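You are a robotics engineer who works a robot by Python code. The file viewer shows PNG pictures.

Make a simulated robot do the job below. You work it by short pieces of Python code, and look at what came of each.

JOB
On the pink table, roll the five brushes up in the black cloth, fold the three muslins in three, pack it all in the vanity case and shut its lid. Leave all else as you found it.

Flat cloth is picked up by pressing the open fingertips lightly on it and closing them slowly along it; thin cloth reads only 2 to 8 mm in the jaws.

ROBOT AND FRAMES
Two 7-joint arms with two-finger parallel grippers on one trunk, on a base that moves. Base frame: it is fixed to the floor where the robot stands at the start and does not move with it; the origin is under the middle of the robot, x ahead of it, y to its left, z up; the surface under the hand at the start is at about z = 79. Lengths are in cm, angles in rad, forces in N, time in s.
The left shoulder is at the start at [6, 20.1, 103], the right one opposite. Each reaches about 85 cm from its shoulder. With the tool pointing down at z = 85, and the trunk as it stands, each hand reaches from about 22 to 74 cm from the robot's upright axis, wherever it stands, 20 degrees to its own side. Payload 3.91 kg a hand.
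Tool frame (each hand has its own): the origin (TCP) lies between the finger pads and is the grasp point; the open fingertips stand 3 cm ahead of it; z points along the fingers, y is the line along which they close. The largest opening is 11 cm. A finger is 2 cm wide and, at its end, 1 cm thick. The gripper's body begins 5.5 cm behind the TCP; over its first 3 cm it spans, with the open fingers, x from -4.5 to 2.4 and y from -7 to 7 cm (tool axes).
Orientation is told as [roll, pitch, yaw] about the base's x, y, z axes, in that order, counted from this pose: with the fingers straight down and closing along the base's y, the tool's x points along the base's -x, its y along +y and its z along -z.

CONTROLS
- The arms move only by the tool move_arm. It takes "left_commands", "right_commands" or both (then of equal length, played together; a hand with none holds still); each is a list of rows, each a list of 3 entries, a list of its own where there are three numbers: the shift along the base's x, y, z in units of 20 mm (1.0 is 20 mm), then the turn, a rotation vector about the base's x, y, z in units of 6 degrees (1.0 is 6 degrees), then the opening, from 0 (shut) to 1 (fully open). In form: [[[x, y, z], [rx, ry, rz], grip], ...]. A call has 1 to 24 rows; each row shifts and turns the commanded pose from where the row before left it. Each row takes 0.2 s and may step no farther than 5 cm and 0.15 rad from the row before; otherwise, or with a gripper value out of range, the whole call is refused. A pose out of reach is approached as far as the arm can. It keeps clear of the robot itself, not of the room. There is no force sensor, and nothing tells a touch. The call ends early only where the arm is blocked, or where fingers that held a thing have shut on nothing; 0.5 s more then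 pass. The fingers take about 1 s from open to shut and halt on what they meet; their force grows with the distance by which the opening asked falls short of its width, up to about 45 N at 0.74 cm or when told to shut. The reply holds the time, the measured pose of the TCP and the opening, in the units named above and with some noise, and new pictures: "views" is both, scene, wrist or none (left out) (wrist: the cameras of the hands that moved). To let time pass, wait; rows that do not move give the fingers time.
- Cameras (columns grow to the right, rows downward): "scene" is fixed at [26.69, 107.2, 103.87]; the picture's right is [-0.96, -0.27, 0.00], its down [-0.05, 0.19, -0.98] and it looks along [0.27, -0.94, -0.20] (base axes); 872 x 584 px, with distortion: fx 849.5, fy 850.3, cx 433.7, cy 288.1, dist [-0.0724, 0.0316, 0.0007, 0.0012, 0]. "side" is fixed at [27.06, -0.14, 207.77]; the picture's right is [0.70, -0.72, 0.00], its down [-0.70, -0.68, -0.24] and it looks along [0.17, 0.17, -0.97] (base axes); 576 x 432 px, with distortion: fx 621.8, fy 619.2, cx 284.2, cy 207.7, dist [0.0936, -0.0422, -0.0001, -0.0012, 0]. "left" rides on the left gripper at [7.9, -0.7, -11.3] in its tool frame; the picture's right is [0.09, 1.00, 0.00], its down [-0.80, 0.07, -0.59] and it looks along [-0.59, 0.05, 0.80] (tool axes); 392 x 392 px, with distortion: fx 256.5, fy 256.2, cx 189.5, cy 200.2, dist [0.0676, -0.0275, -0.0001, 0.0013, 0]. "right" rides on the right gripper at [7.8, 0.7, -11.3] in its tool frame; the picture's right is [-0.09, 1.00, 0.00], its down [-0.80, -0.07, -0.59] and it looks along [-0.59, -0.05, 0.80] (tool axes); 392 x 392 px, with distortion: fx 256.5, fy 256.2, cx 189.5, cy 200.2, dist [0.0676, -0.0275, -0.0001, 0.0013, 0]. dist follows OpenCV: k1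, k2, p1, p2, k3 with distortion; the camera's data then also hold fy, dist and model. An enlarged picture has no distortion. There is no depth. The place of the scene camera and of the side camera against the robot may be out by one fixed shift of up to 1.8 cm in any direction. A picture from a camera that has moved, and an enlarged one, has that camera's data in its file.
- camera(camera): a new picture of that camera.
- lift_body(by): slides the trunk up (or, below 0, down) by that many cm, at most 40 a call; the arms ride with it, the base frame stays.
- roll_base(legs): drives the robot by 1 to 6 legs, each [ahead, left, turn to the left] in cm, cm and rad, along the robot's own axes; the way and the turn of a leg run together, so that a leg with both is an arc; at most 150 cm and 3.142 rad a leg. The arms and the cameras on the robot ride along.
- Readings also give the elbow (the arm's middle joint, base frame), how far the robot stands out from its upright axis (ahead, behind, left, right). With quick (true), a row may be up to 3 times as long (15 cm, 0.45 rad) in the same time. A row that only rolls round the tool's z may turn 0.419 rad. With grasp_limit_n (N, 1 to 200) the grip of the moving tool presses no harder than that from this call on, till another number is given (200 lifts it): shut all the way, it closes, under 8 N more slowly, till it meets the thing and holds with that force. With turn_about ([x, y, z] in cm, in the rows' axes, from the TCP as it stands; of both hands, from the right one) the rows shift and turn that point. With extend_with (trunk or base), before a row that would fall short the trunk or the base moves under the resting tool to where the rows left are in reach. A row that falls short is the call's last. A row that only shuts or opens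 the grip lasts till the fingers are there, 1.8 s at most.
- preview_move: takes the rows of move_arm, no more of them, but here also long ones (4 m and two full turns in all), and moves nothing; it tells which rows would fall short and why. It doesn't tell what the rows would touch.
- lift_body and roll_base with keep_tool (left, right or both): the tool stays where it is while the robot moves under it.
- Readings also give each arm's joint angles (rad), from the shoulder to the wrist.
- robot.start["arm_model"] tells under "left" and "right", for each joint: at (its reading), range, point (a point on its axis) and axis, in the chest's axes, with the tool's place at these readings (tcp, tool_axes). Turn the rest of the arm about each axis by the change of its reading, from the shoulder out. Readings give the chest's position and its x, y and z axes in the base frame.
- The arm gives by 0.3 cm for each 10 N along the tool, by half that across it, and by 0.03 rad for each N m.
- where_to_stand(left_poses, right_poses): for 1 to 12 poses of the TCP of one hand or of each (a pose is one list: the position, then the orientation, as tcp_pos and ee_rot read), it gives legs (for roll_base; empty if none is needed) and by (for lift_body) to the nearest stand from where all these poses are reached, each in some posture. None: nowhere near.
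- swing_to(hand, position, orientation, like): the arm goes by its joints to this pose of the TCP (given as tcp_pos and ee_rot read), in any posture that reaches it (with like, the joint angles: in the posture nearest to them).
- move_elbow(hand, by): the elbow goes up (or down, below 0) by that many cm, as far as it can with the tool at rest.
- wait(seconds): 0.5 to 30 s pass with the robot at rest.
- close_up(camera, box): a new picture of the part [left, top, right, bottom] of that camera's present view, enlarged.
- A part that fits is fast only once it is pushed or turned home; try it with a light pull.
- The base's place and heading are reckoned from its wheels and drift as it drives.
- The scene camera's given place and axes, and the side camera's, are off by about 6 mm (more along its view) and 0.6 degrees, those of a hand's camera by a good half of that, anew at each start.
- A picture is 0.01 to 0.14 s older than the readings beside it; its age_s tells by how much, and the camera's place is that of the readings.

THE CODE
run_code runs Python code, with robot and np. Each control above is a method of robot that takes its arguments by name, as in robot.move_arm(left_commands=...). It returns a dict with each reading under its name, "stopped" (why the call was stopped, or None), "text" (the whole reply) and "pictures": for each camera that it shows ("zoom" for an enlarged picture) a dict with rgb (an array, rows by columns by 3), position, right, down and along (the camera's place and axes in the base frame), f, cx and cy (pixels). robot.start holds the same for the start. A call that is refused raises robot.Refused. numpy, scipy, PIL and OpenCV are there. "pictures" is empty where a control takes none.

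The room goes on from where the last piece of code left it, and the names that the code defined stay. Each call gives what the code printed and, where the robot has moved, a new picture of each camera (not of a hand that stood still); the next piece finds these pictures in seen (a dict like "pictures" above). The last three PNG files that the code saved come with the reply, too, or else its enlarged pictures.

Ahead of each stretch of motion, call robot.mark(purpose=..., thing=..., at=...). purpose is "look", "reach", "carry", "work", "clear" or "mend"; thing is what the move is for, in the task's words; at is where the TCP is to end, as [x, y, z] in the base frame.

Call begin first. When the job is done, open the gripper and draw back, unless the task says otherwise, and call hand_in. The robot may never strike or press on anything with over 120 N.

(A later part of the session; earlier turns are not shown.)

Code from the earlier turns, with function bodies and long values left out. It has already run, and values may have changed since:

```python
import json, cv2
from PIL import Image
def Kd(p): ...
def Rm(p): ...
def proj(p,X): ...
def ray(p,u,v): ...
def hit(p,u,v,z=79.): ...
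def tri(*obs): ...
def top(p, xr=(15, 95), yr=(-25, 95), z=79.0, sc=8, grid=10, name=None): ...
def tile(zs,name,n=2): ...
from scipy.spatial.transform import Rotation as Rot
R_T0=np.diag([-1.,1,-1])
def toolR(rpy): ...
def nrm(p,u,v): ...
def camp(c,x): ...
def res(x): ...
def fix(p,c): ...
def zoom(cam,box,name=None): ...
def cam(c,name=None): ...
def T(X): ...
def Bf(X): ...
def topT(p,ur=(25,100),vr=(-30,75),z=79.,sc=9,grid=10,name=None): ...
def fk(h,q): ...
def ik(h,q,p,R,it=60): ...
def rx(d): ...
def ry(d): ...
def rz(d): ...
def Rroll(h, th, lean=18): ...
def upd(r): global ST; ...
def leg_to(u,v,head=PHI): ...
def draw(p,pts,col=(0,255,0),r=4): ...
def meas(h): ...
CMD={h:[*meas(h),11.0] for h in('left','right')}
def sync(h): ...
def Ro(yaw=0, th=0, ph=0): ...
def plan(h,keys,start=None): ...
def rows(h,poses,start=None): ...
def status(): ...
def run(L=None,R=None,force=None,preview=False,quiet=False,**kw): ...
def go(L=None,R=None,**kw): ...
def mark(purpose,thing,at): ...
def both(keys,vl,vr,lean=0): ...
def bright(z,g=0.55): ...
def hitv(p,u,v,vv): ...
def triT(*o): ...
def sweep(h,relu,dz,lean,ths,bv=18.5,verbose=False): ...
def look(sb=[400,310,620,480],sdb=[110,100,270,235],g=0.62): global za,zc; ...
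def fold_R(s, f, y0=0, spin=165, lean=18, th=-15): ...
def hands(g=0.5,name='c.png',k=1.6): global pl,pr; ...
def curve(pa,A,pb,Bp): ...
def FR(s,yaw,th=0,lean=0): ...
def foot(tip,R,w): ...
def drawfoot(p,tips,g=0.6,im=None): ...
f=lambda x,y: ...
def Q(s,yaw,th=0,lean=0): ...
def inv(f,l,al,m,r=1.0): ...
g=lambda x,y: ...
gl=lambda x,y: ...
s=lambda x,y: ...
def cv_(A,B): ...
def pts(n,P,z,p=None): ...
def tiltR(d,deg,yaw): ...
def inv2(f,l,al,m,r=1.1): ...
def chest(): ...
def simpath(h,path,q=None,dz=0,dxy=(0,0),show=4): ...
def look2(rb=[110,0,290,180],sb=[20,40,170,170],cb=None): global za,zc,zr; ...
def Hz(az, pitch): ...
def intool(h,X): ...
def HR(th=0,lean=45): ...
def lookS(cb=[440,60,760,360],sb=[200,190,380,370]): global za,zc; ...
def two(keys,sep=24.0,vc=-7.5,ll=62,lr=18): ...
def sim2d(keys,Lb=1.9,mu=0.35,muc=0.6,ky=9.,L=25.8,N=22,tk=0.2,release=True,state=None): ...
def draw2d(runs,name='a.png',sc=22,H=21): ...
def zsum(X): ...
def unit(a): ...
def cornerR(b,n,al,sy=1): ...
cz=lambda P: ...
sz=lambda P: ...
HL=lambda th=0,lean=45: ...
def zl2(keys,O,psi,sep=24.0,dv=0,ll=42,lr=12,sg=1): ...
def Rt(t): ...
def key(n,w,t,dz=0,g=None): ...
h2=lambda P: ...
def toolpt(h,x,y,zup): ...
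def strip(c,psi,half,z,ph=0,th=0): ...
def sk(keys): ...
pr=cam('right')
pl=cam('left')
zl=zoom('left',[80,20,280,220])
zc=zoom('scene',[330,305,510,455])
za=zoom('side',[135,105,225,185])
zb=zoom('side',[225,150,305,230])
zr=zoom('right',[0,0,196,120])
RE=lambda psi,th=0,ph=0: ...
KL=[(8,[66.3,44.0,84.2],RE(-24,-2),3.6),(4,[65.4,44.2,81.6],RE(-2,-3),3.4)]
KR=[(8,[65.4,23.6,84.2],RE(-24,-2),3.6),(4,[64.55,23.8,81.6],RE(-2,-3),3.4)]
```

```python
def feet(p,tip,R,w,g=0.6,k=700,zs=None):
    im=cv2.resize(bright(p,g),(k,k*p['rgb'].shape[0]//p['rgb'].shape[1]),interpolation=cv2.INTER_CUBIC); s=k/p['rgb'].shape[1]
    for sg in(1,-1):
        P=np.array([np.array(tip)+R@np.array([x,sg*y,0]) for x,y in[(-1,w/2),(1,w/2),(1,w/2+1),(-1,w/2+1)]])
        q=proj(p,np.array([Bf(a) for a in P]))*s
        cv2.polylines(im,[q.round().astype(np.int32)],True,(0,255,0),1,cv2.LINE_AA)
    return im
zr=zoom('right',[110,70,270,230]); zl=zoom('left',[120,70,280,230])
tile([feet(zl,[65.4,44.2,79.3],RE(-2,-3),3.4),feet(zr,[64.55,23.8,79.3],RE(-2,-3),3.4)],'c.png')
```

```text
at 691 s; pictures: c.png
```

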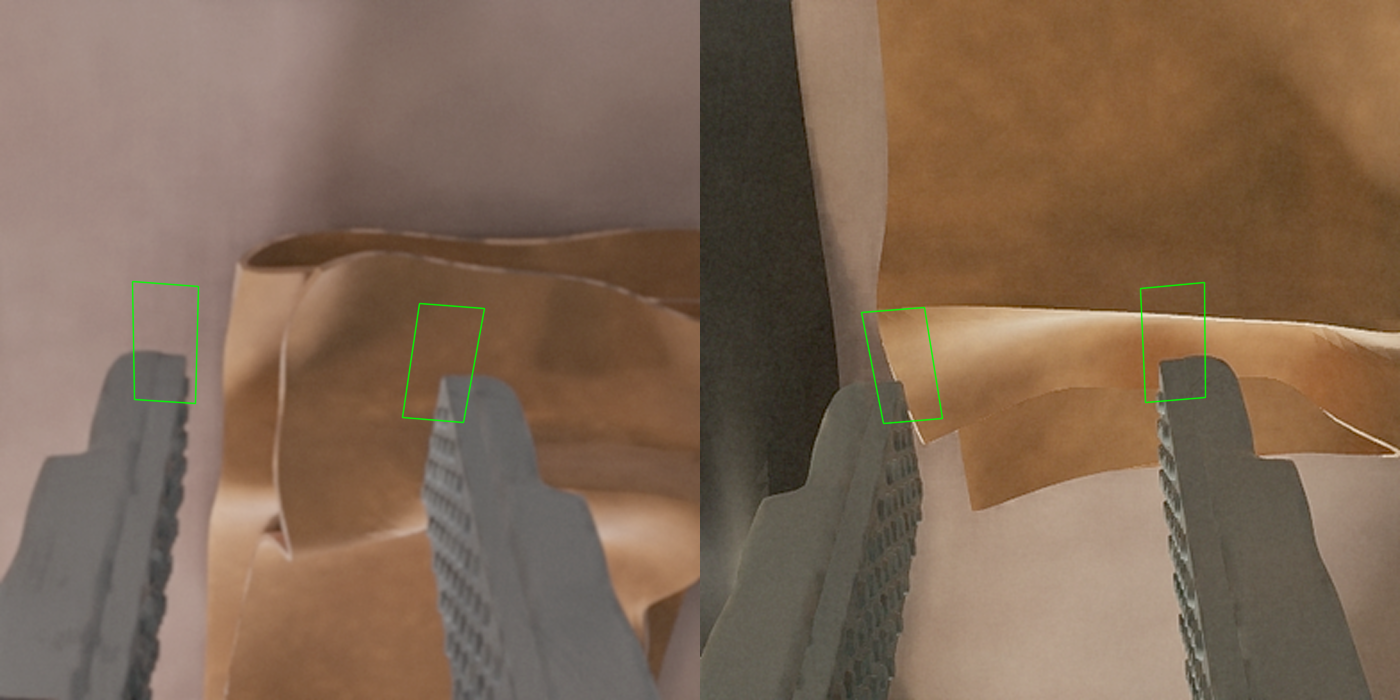

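```python
KL=[(3,[65.45,44.2,79.0],RE(-2,-3),3.4),(1,None,None,3.4),(8,[65.45,44.2,79.0],RE(-2,-3),0.6),(2,None,None,0)]
KR=[(1,[64.25,23.8,81.0],None,3.5),(2,[64.25,23.8,78.95],RE(-2,-3),3.5),(1,None,None,3.5),(8,[64.25,23.8,78.95],RE(-2,-3),0.6),(2,None,None,0)]
mark('mend','orange muslin',KL[-2][1])
go(KL,KR)
lookS(cb=[100,260,440,540],sb=[90,0,330,200]); hands(0.6)
```

```text
left tip [65.43 44.2  79.34] err [-0.02 -0.    0.34] rot err 0.3 w 0.3 q [-0.07  0.79 -0.51  1.59  0.05  0.67 -1.93] elb [ 44.  38. 126.]
right tip [64.26 23.76 79.31] err [ 0.01 -0.04  0.36] rot err 0.3 w 0.2 q [-0.91  1.29 -0.53  1.21  0.26  0.9   2.12] elb [ 40.  12. 120.]
at 700 s; pictures: scene, right, left, side, a.png, b.png, c.png
```

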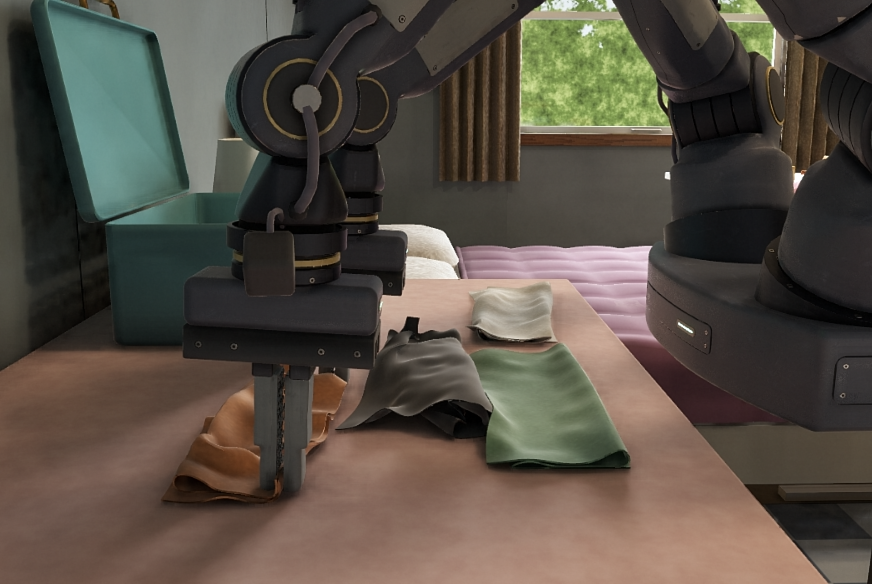

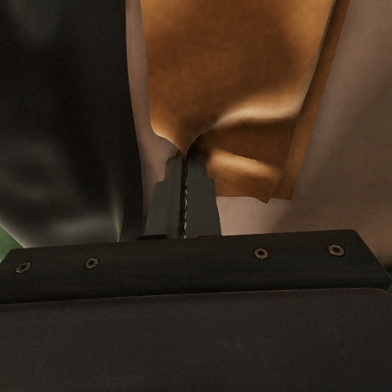

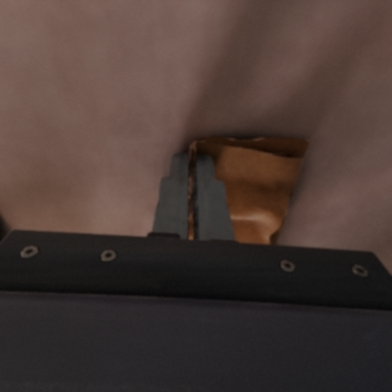

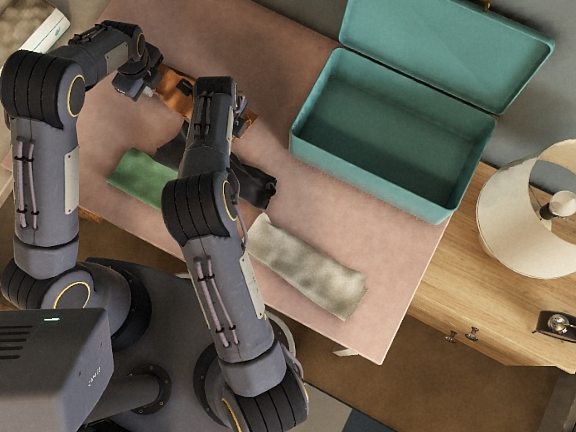

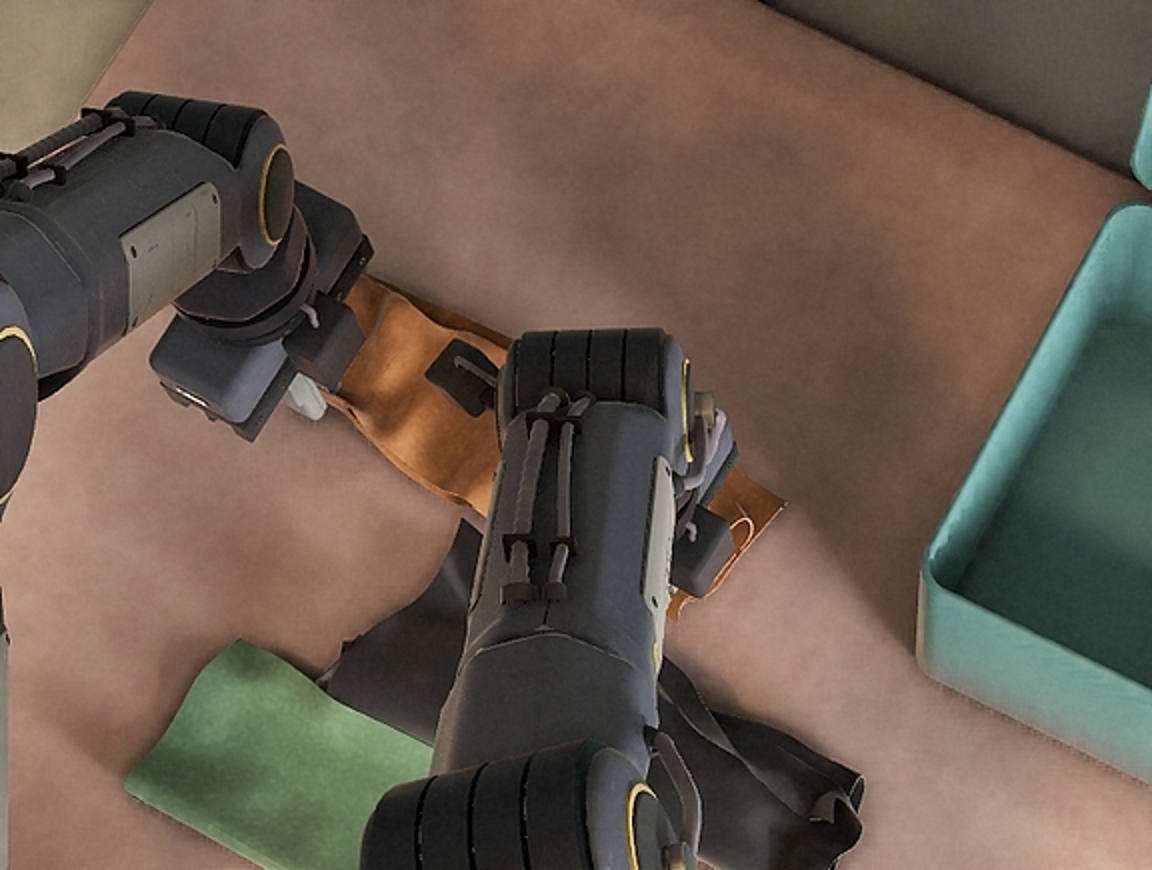

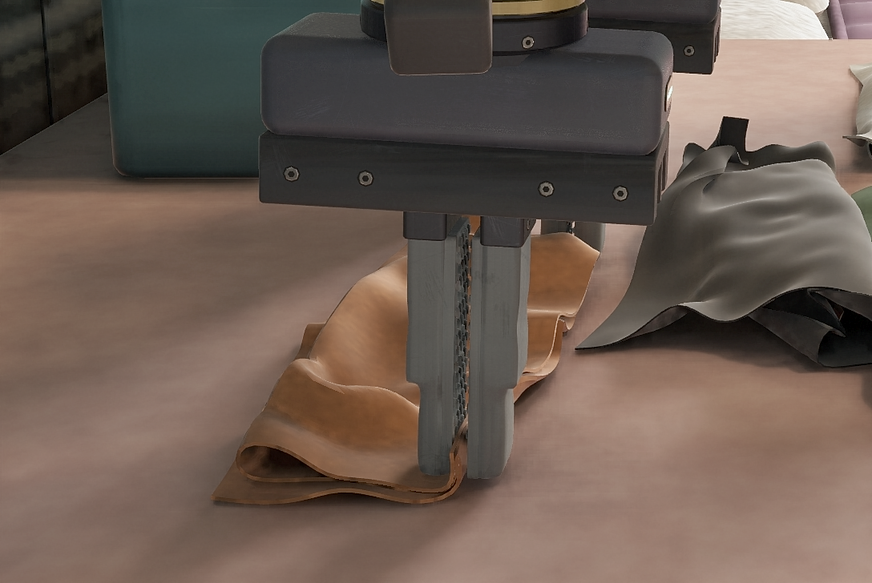

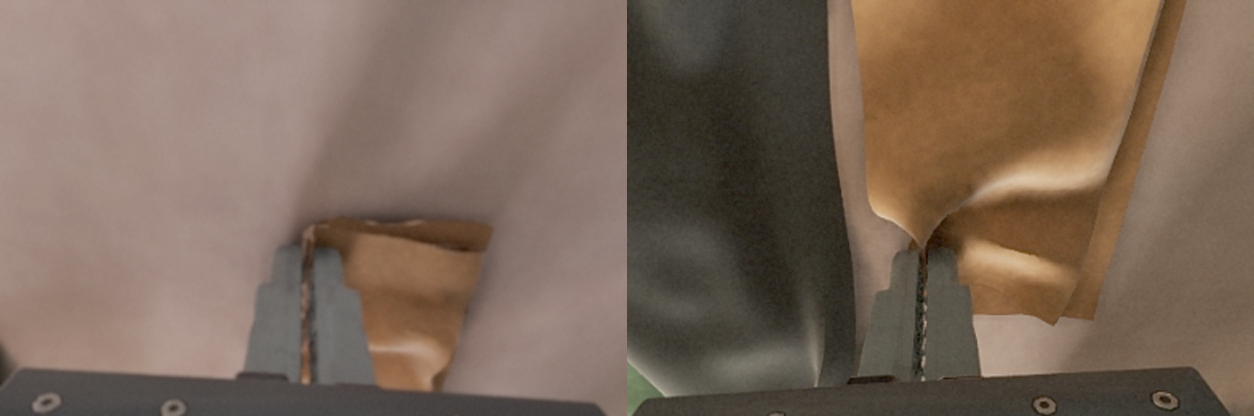

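```python
KL=[(4,[65.8,44.3,82.0],RE(-2,-3),0)]; KR=[(4,[64.6,23.6,82.0],RE(-2,-3),0)]
mark('carry','orange muslin',KL[-1][1])
go(KL,KR)
zr=zoom('right',[110,70,310,230]); Image.fromarray(bright(zr,0.6)).resize((784,784),Image.BICUBIC).save('c.png')
lookS(cb=[130,320,390,520],sb=[200,80,290,170])
```

```text
left tip [65.77 44.39 82.05] err [-0.03  0.09  0.05] rot err 0.2 w 0.29 q [-0.1   0.74 -0.52  1.58  0.03  0.74 -1.91] elb [ 43.  38. 127.]
right tip [64.53 23.56 82.11] err [-0.07 -0.04  0.11] rot err 0.3 w 0.19 q [-0.92  1.24 -0.54  1.2   0.25  0.96  2.11] elb [ 40.  11. 122.]
at 702 s; pictures: scene, right, left, side, c.png, a.png, b.png
```

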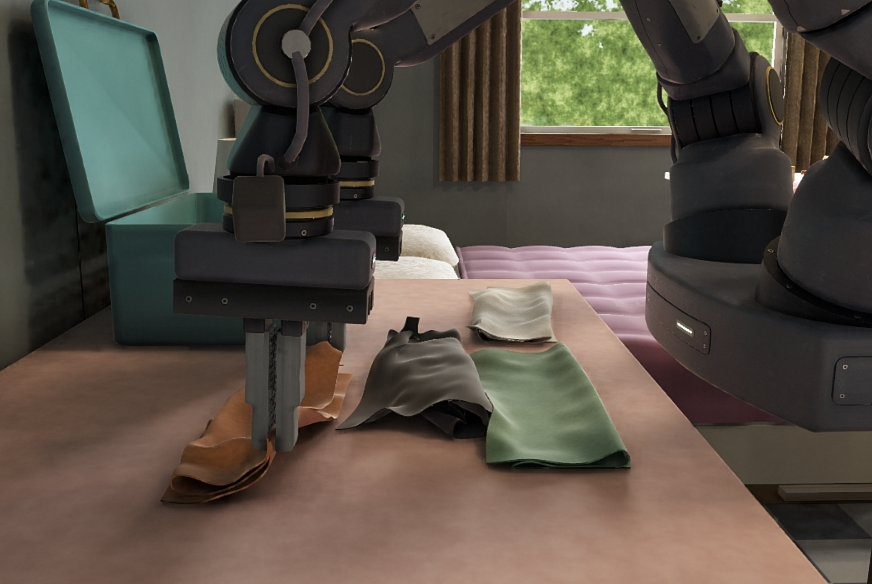

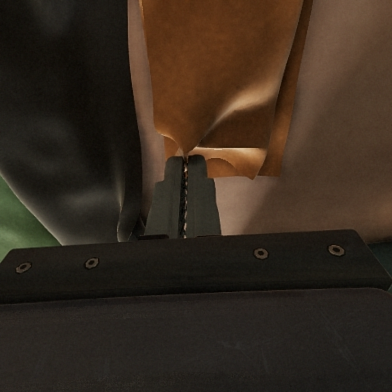

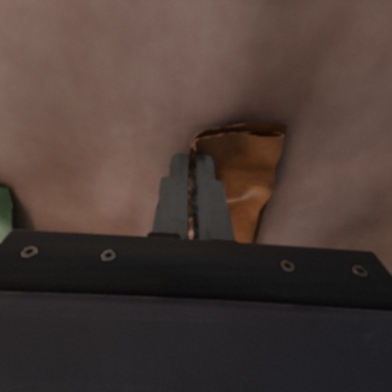

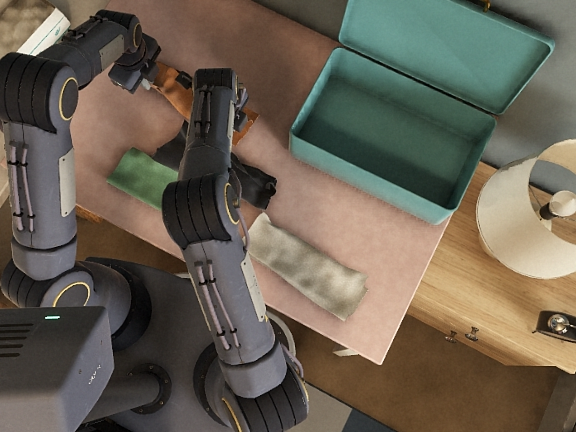

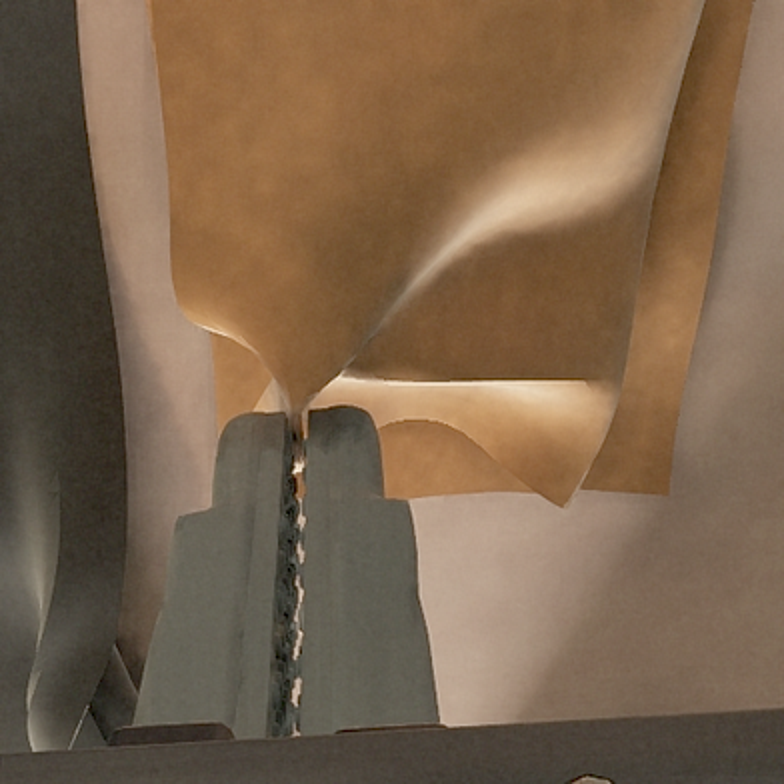

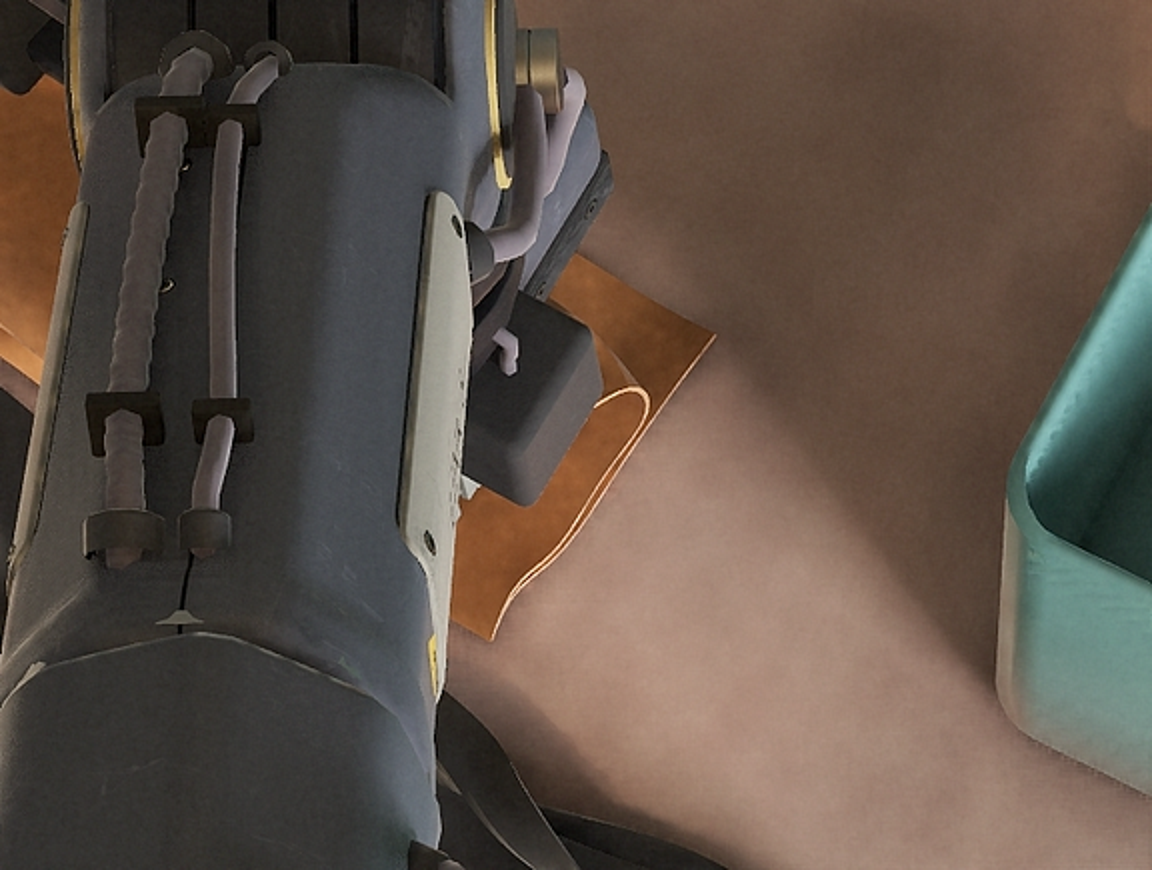

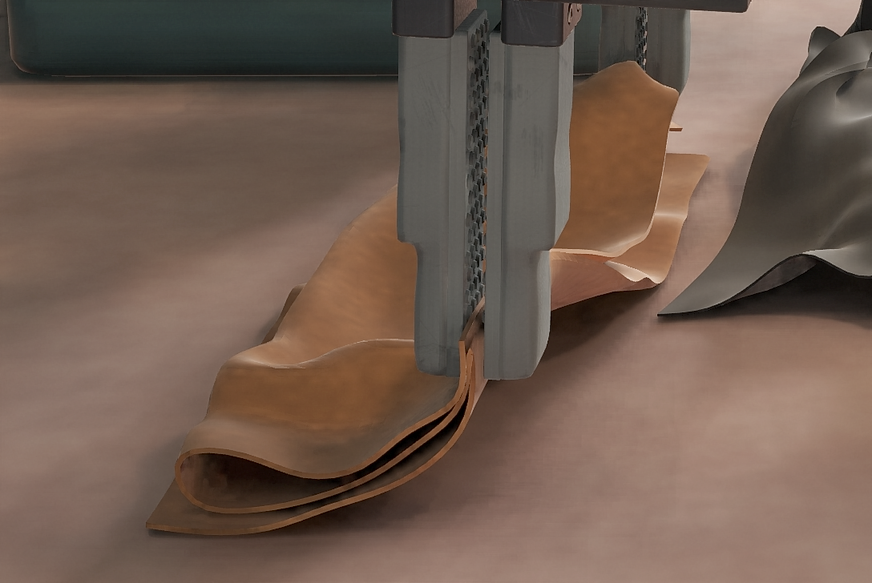

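```python
KR=[(3,[65.7,23.5,79.9],RE(-2,-4),0),(2,[65.5,23.5,80.1],RE(-2,-4),1.2),(3,[64.5,23.5,80.9],RE(-2,-4.5),3.4)]
mark('mend','orange muslin',KR[-1][1])
go(None,KR)
zr=zoom('right',[110,70,290,250]); Image.fromarray(feet(zr,[64.4,23.5,79.2],RE(-2,-4.5),3.4,k=900)).save('c.png')
lookS(cb=[230,330,390,450],sb=[200,80,290,170])
```

```text
left tip [65.77 44.37 82.03] err [-0.03  0.07  0.03] rot err 0.2 w 0.29 q [-0.1   0.74 -0.52  1.58  0.03  0.74 -1.91] elb [ 43.  38. 127.]
right tip [64.46 23.43 80.99] err [-0.04 -0.07  0.09] rot err 0.5 w 3.39 q [-0.93  1.25 -0.55  1.23  0.25  0.91  2.12] elb [ 39.  12. 122.]
at 704 s; pictures: scene, right, side, c.png, a.png, b.png
```

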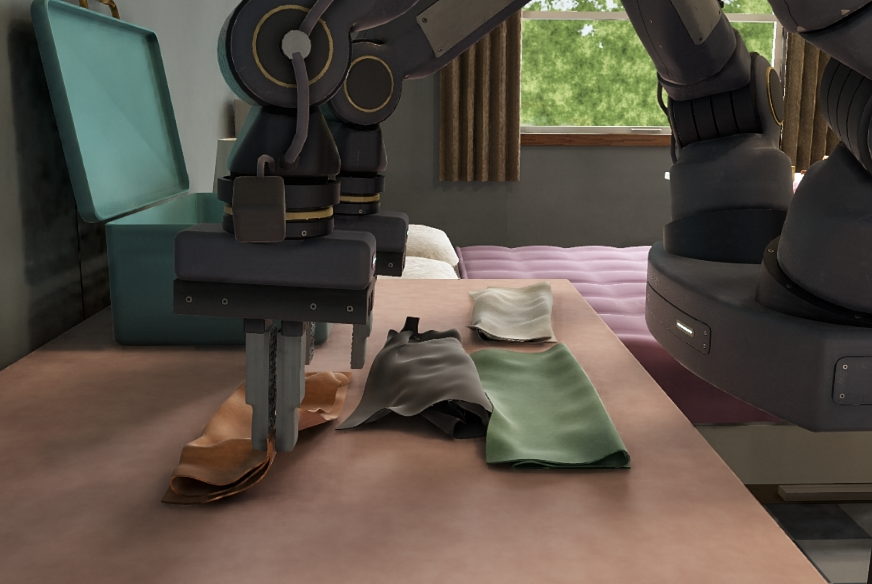

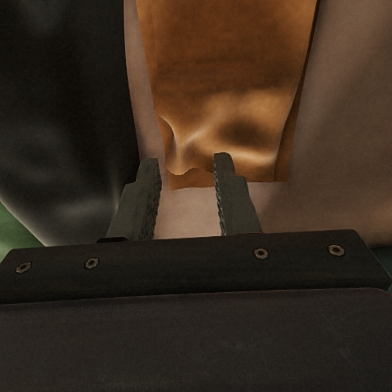

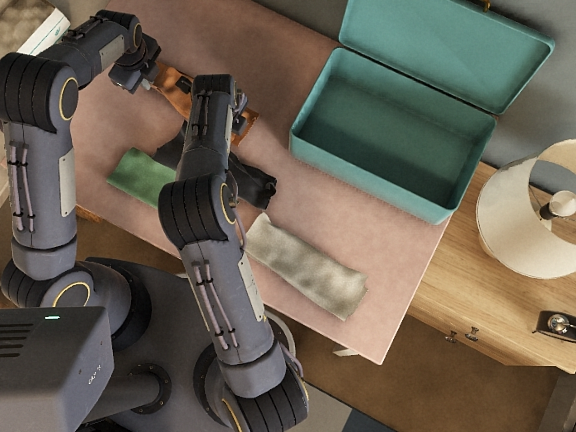

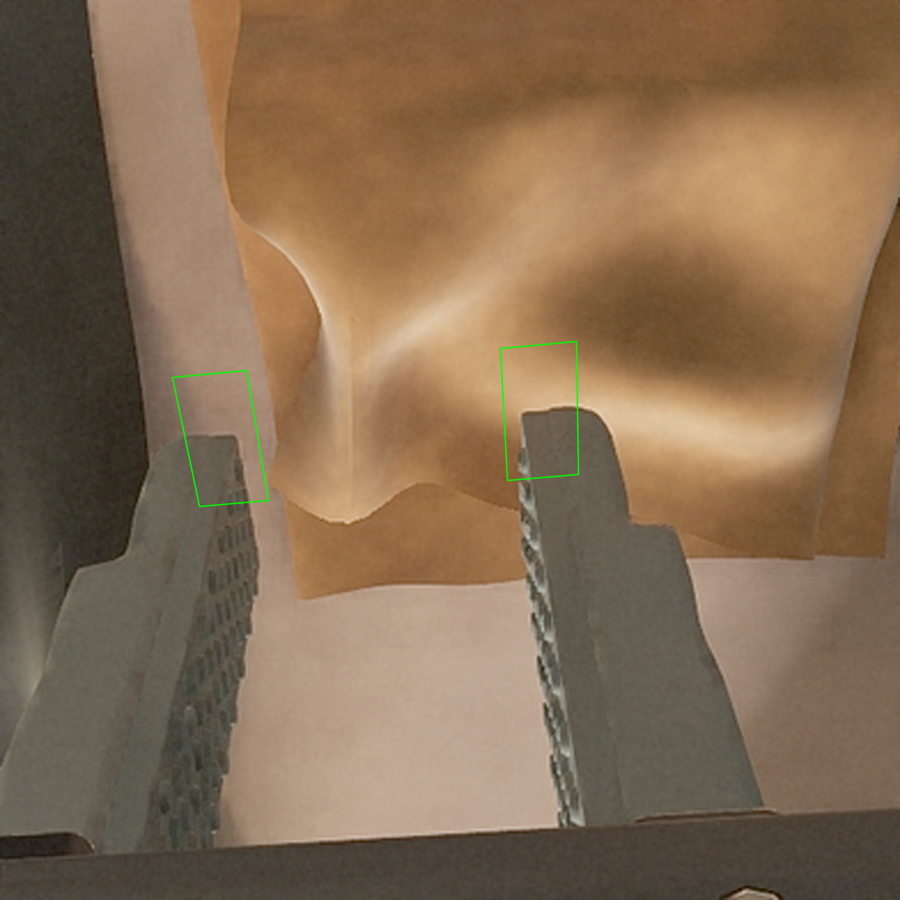

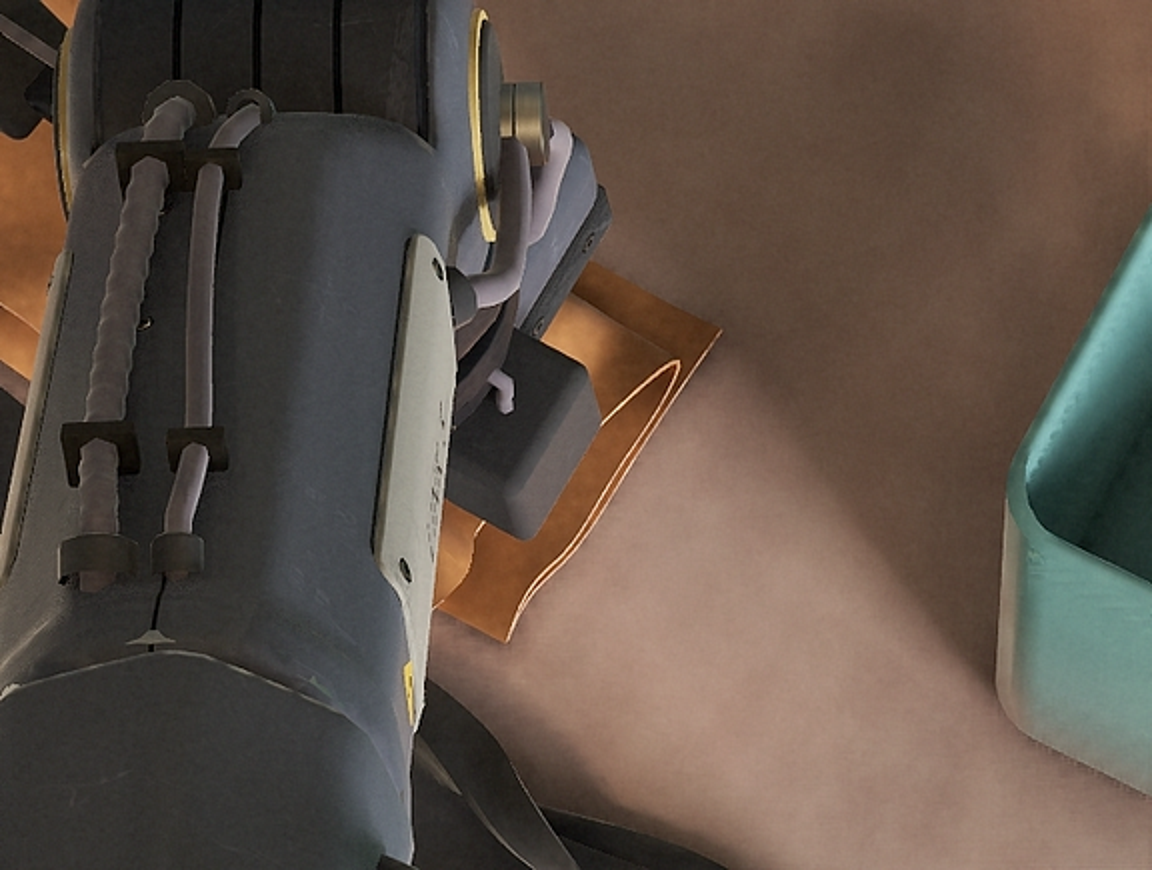

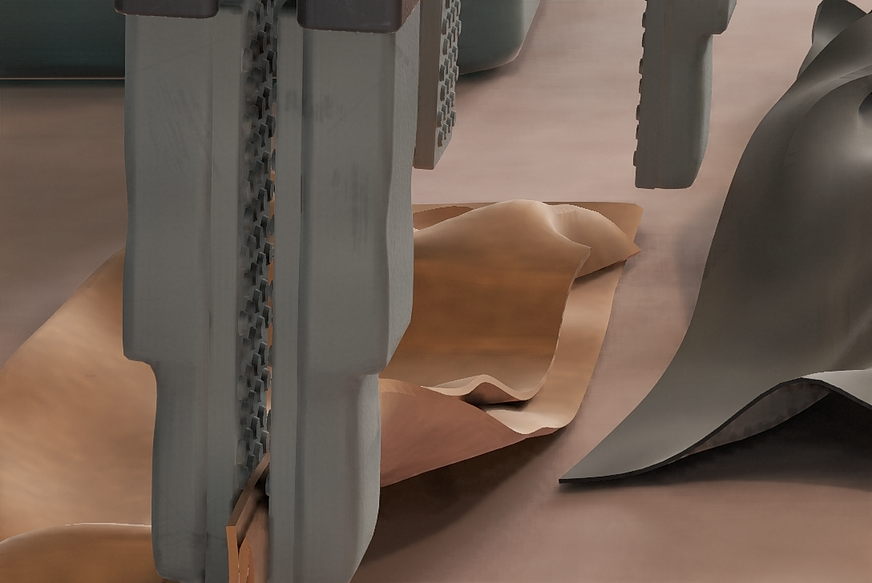

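```python
KR=[(3,[64.4,23.5,78.85],RE(-2,-5),3.4),(1,None,None,3.2),(4,[64.9,23.5,78.87],RE(-2,-6),2.0),(4,[65.5,23.5,78.9],RE(-2,-8.5),0.6),(2,[65.7,23.5,78.9],RE(-2,-9),0)]
mark('mend','orange muslin',KR[-1][1])
go(None,KR)
zr=zoom('right',[110,70,290,250]); Image.fromarray(bright(zr,0.6)).resize((784,784),Image.BICUBIC).save('c.png')
lookS(cb=[230,330,390,450],sb=[200,80,290,170])
```

```text
left tip [65.74 44.35 82.05] err [-0.06  0.05  0.05] rot err 0.2 w 0.29 q [-0.1   0.74 -0.52  1.58  0.03  0.74 -1.91] elb [ 43.  38. 127.]
right tip [65.62 23.51 79.23] err [-0.08  0.01  0.33] rot err 0.3 w 0.78 q [-0.95  1.28 -0.56  1.26  0.24  0.78  2.13] elb [ 39.  13. 121.]
at 708 s; pictures: scene, right, side, c.png, a.png, b.png
```

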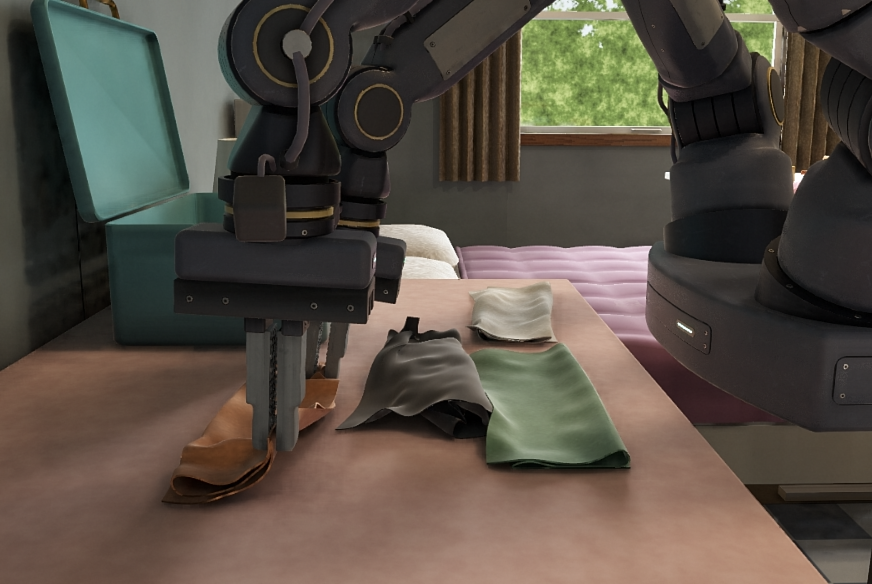

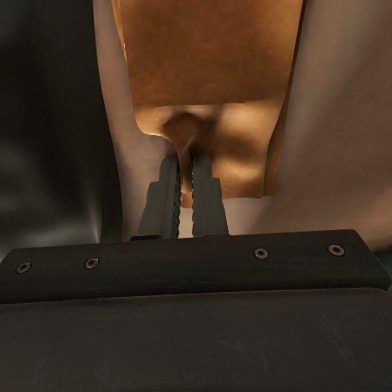

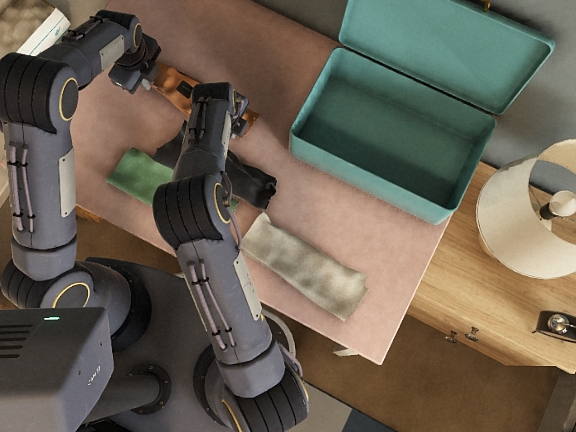

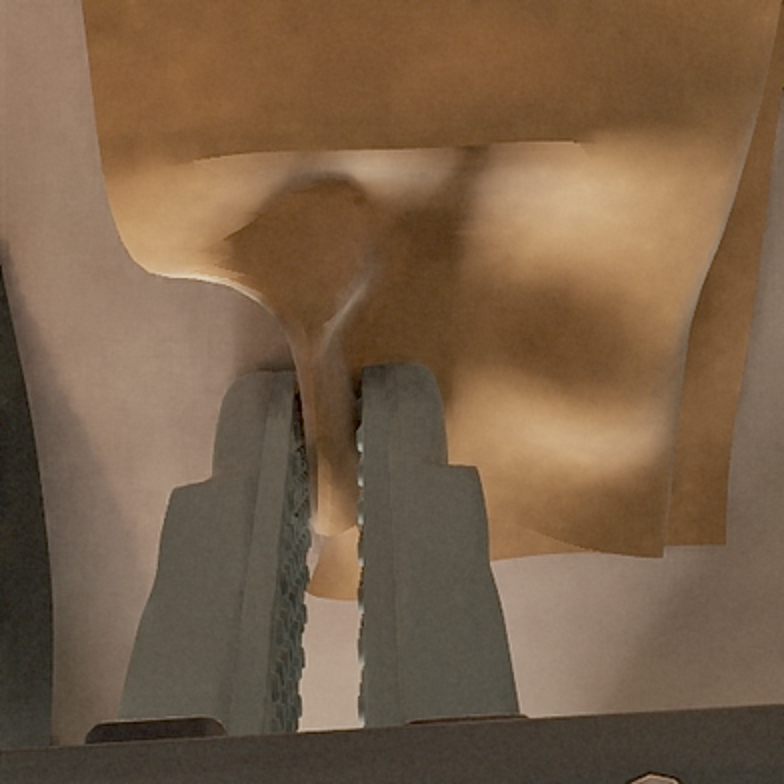

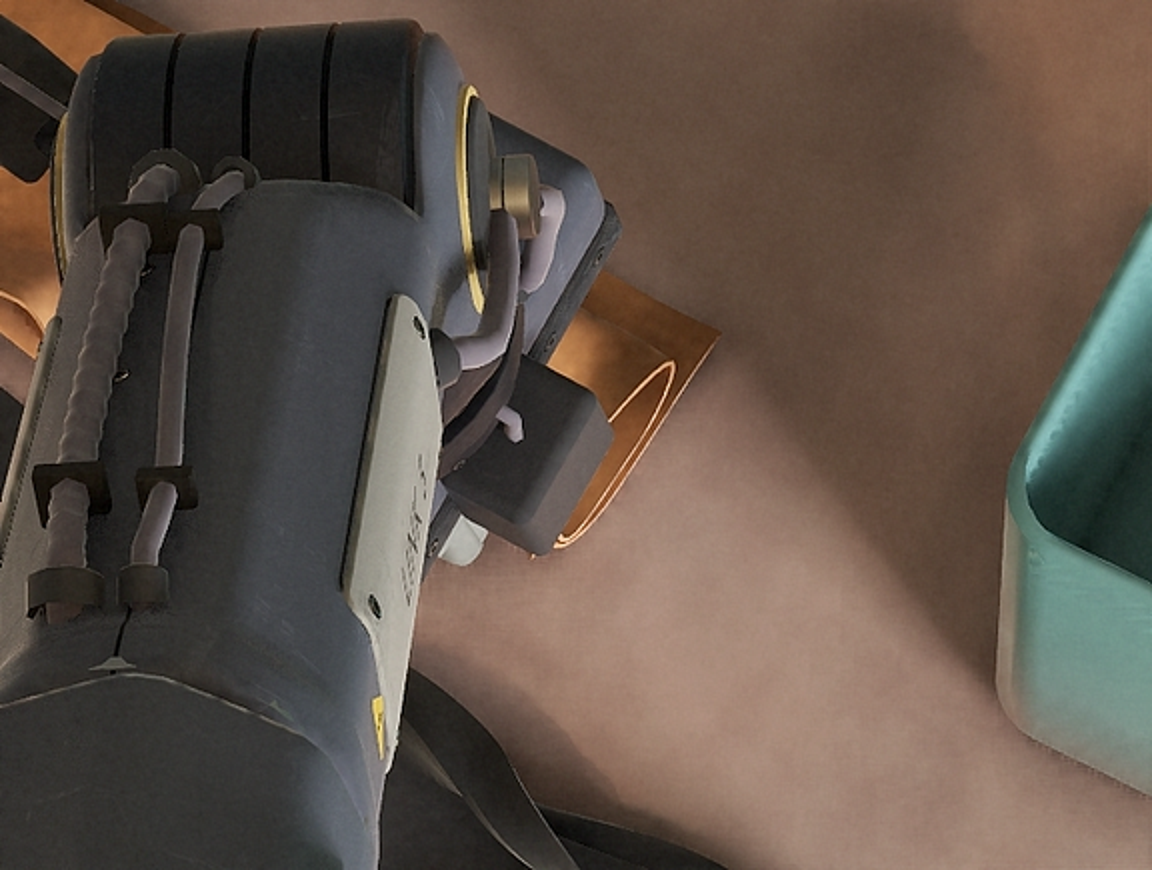

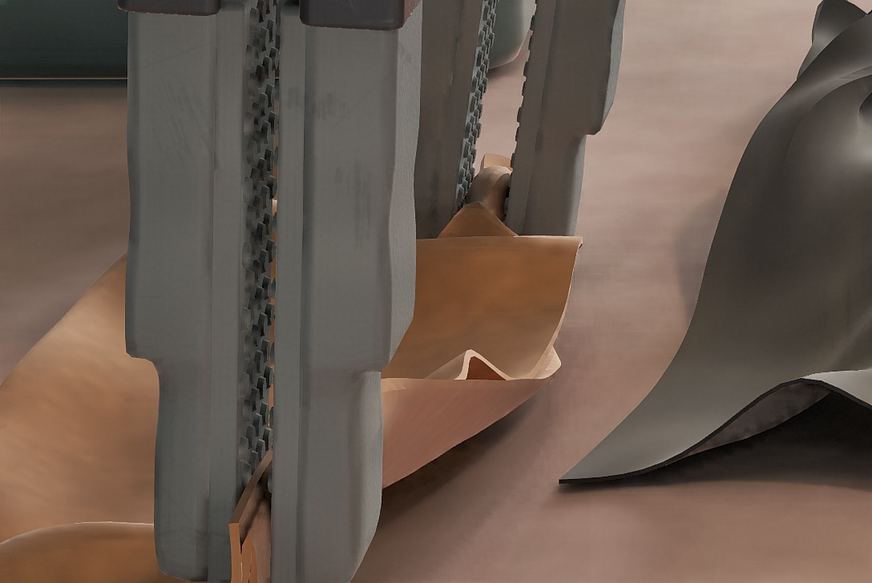

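```python
KL=[(3,[66.0,44.4,83.0],RE(-1,-3),0),(8,[66.8,44.7,92.0],RE(0,-3),0)]
KR=[(3,[65.9,23.4,82.0],RE(-1,-7),0),(8,[66.8,22.8,92.0],RE(0,-3),0)]
mark('carry','orange muslin',KL[-1][1])
go(KL,KR)
lookS(cb=[150,220,410,500],sb=[110,10,310,180]); hands(0.6)
```

```text
left tip [66.78 44.71 92.1 ] err [-0.02  0.01  0.1 ] rot err 0.4 w 0.29 q [-0.2   0.6  -0.58  1.46 -0.01  1.01 -1.85] elb [ 39.  37. 130.]
right tip [66.76 22.73 92.08] err [-0.04 -0.07  0.08] rot err 0.3 w 0.74 q [-0.91  1.13 -0.58  1.05  0.2   1.21  2.07] elb [ 39.   9. 125.]
at 711 s; pictures: scene, right, left, side, a.png, b.png, c.png
```

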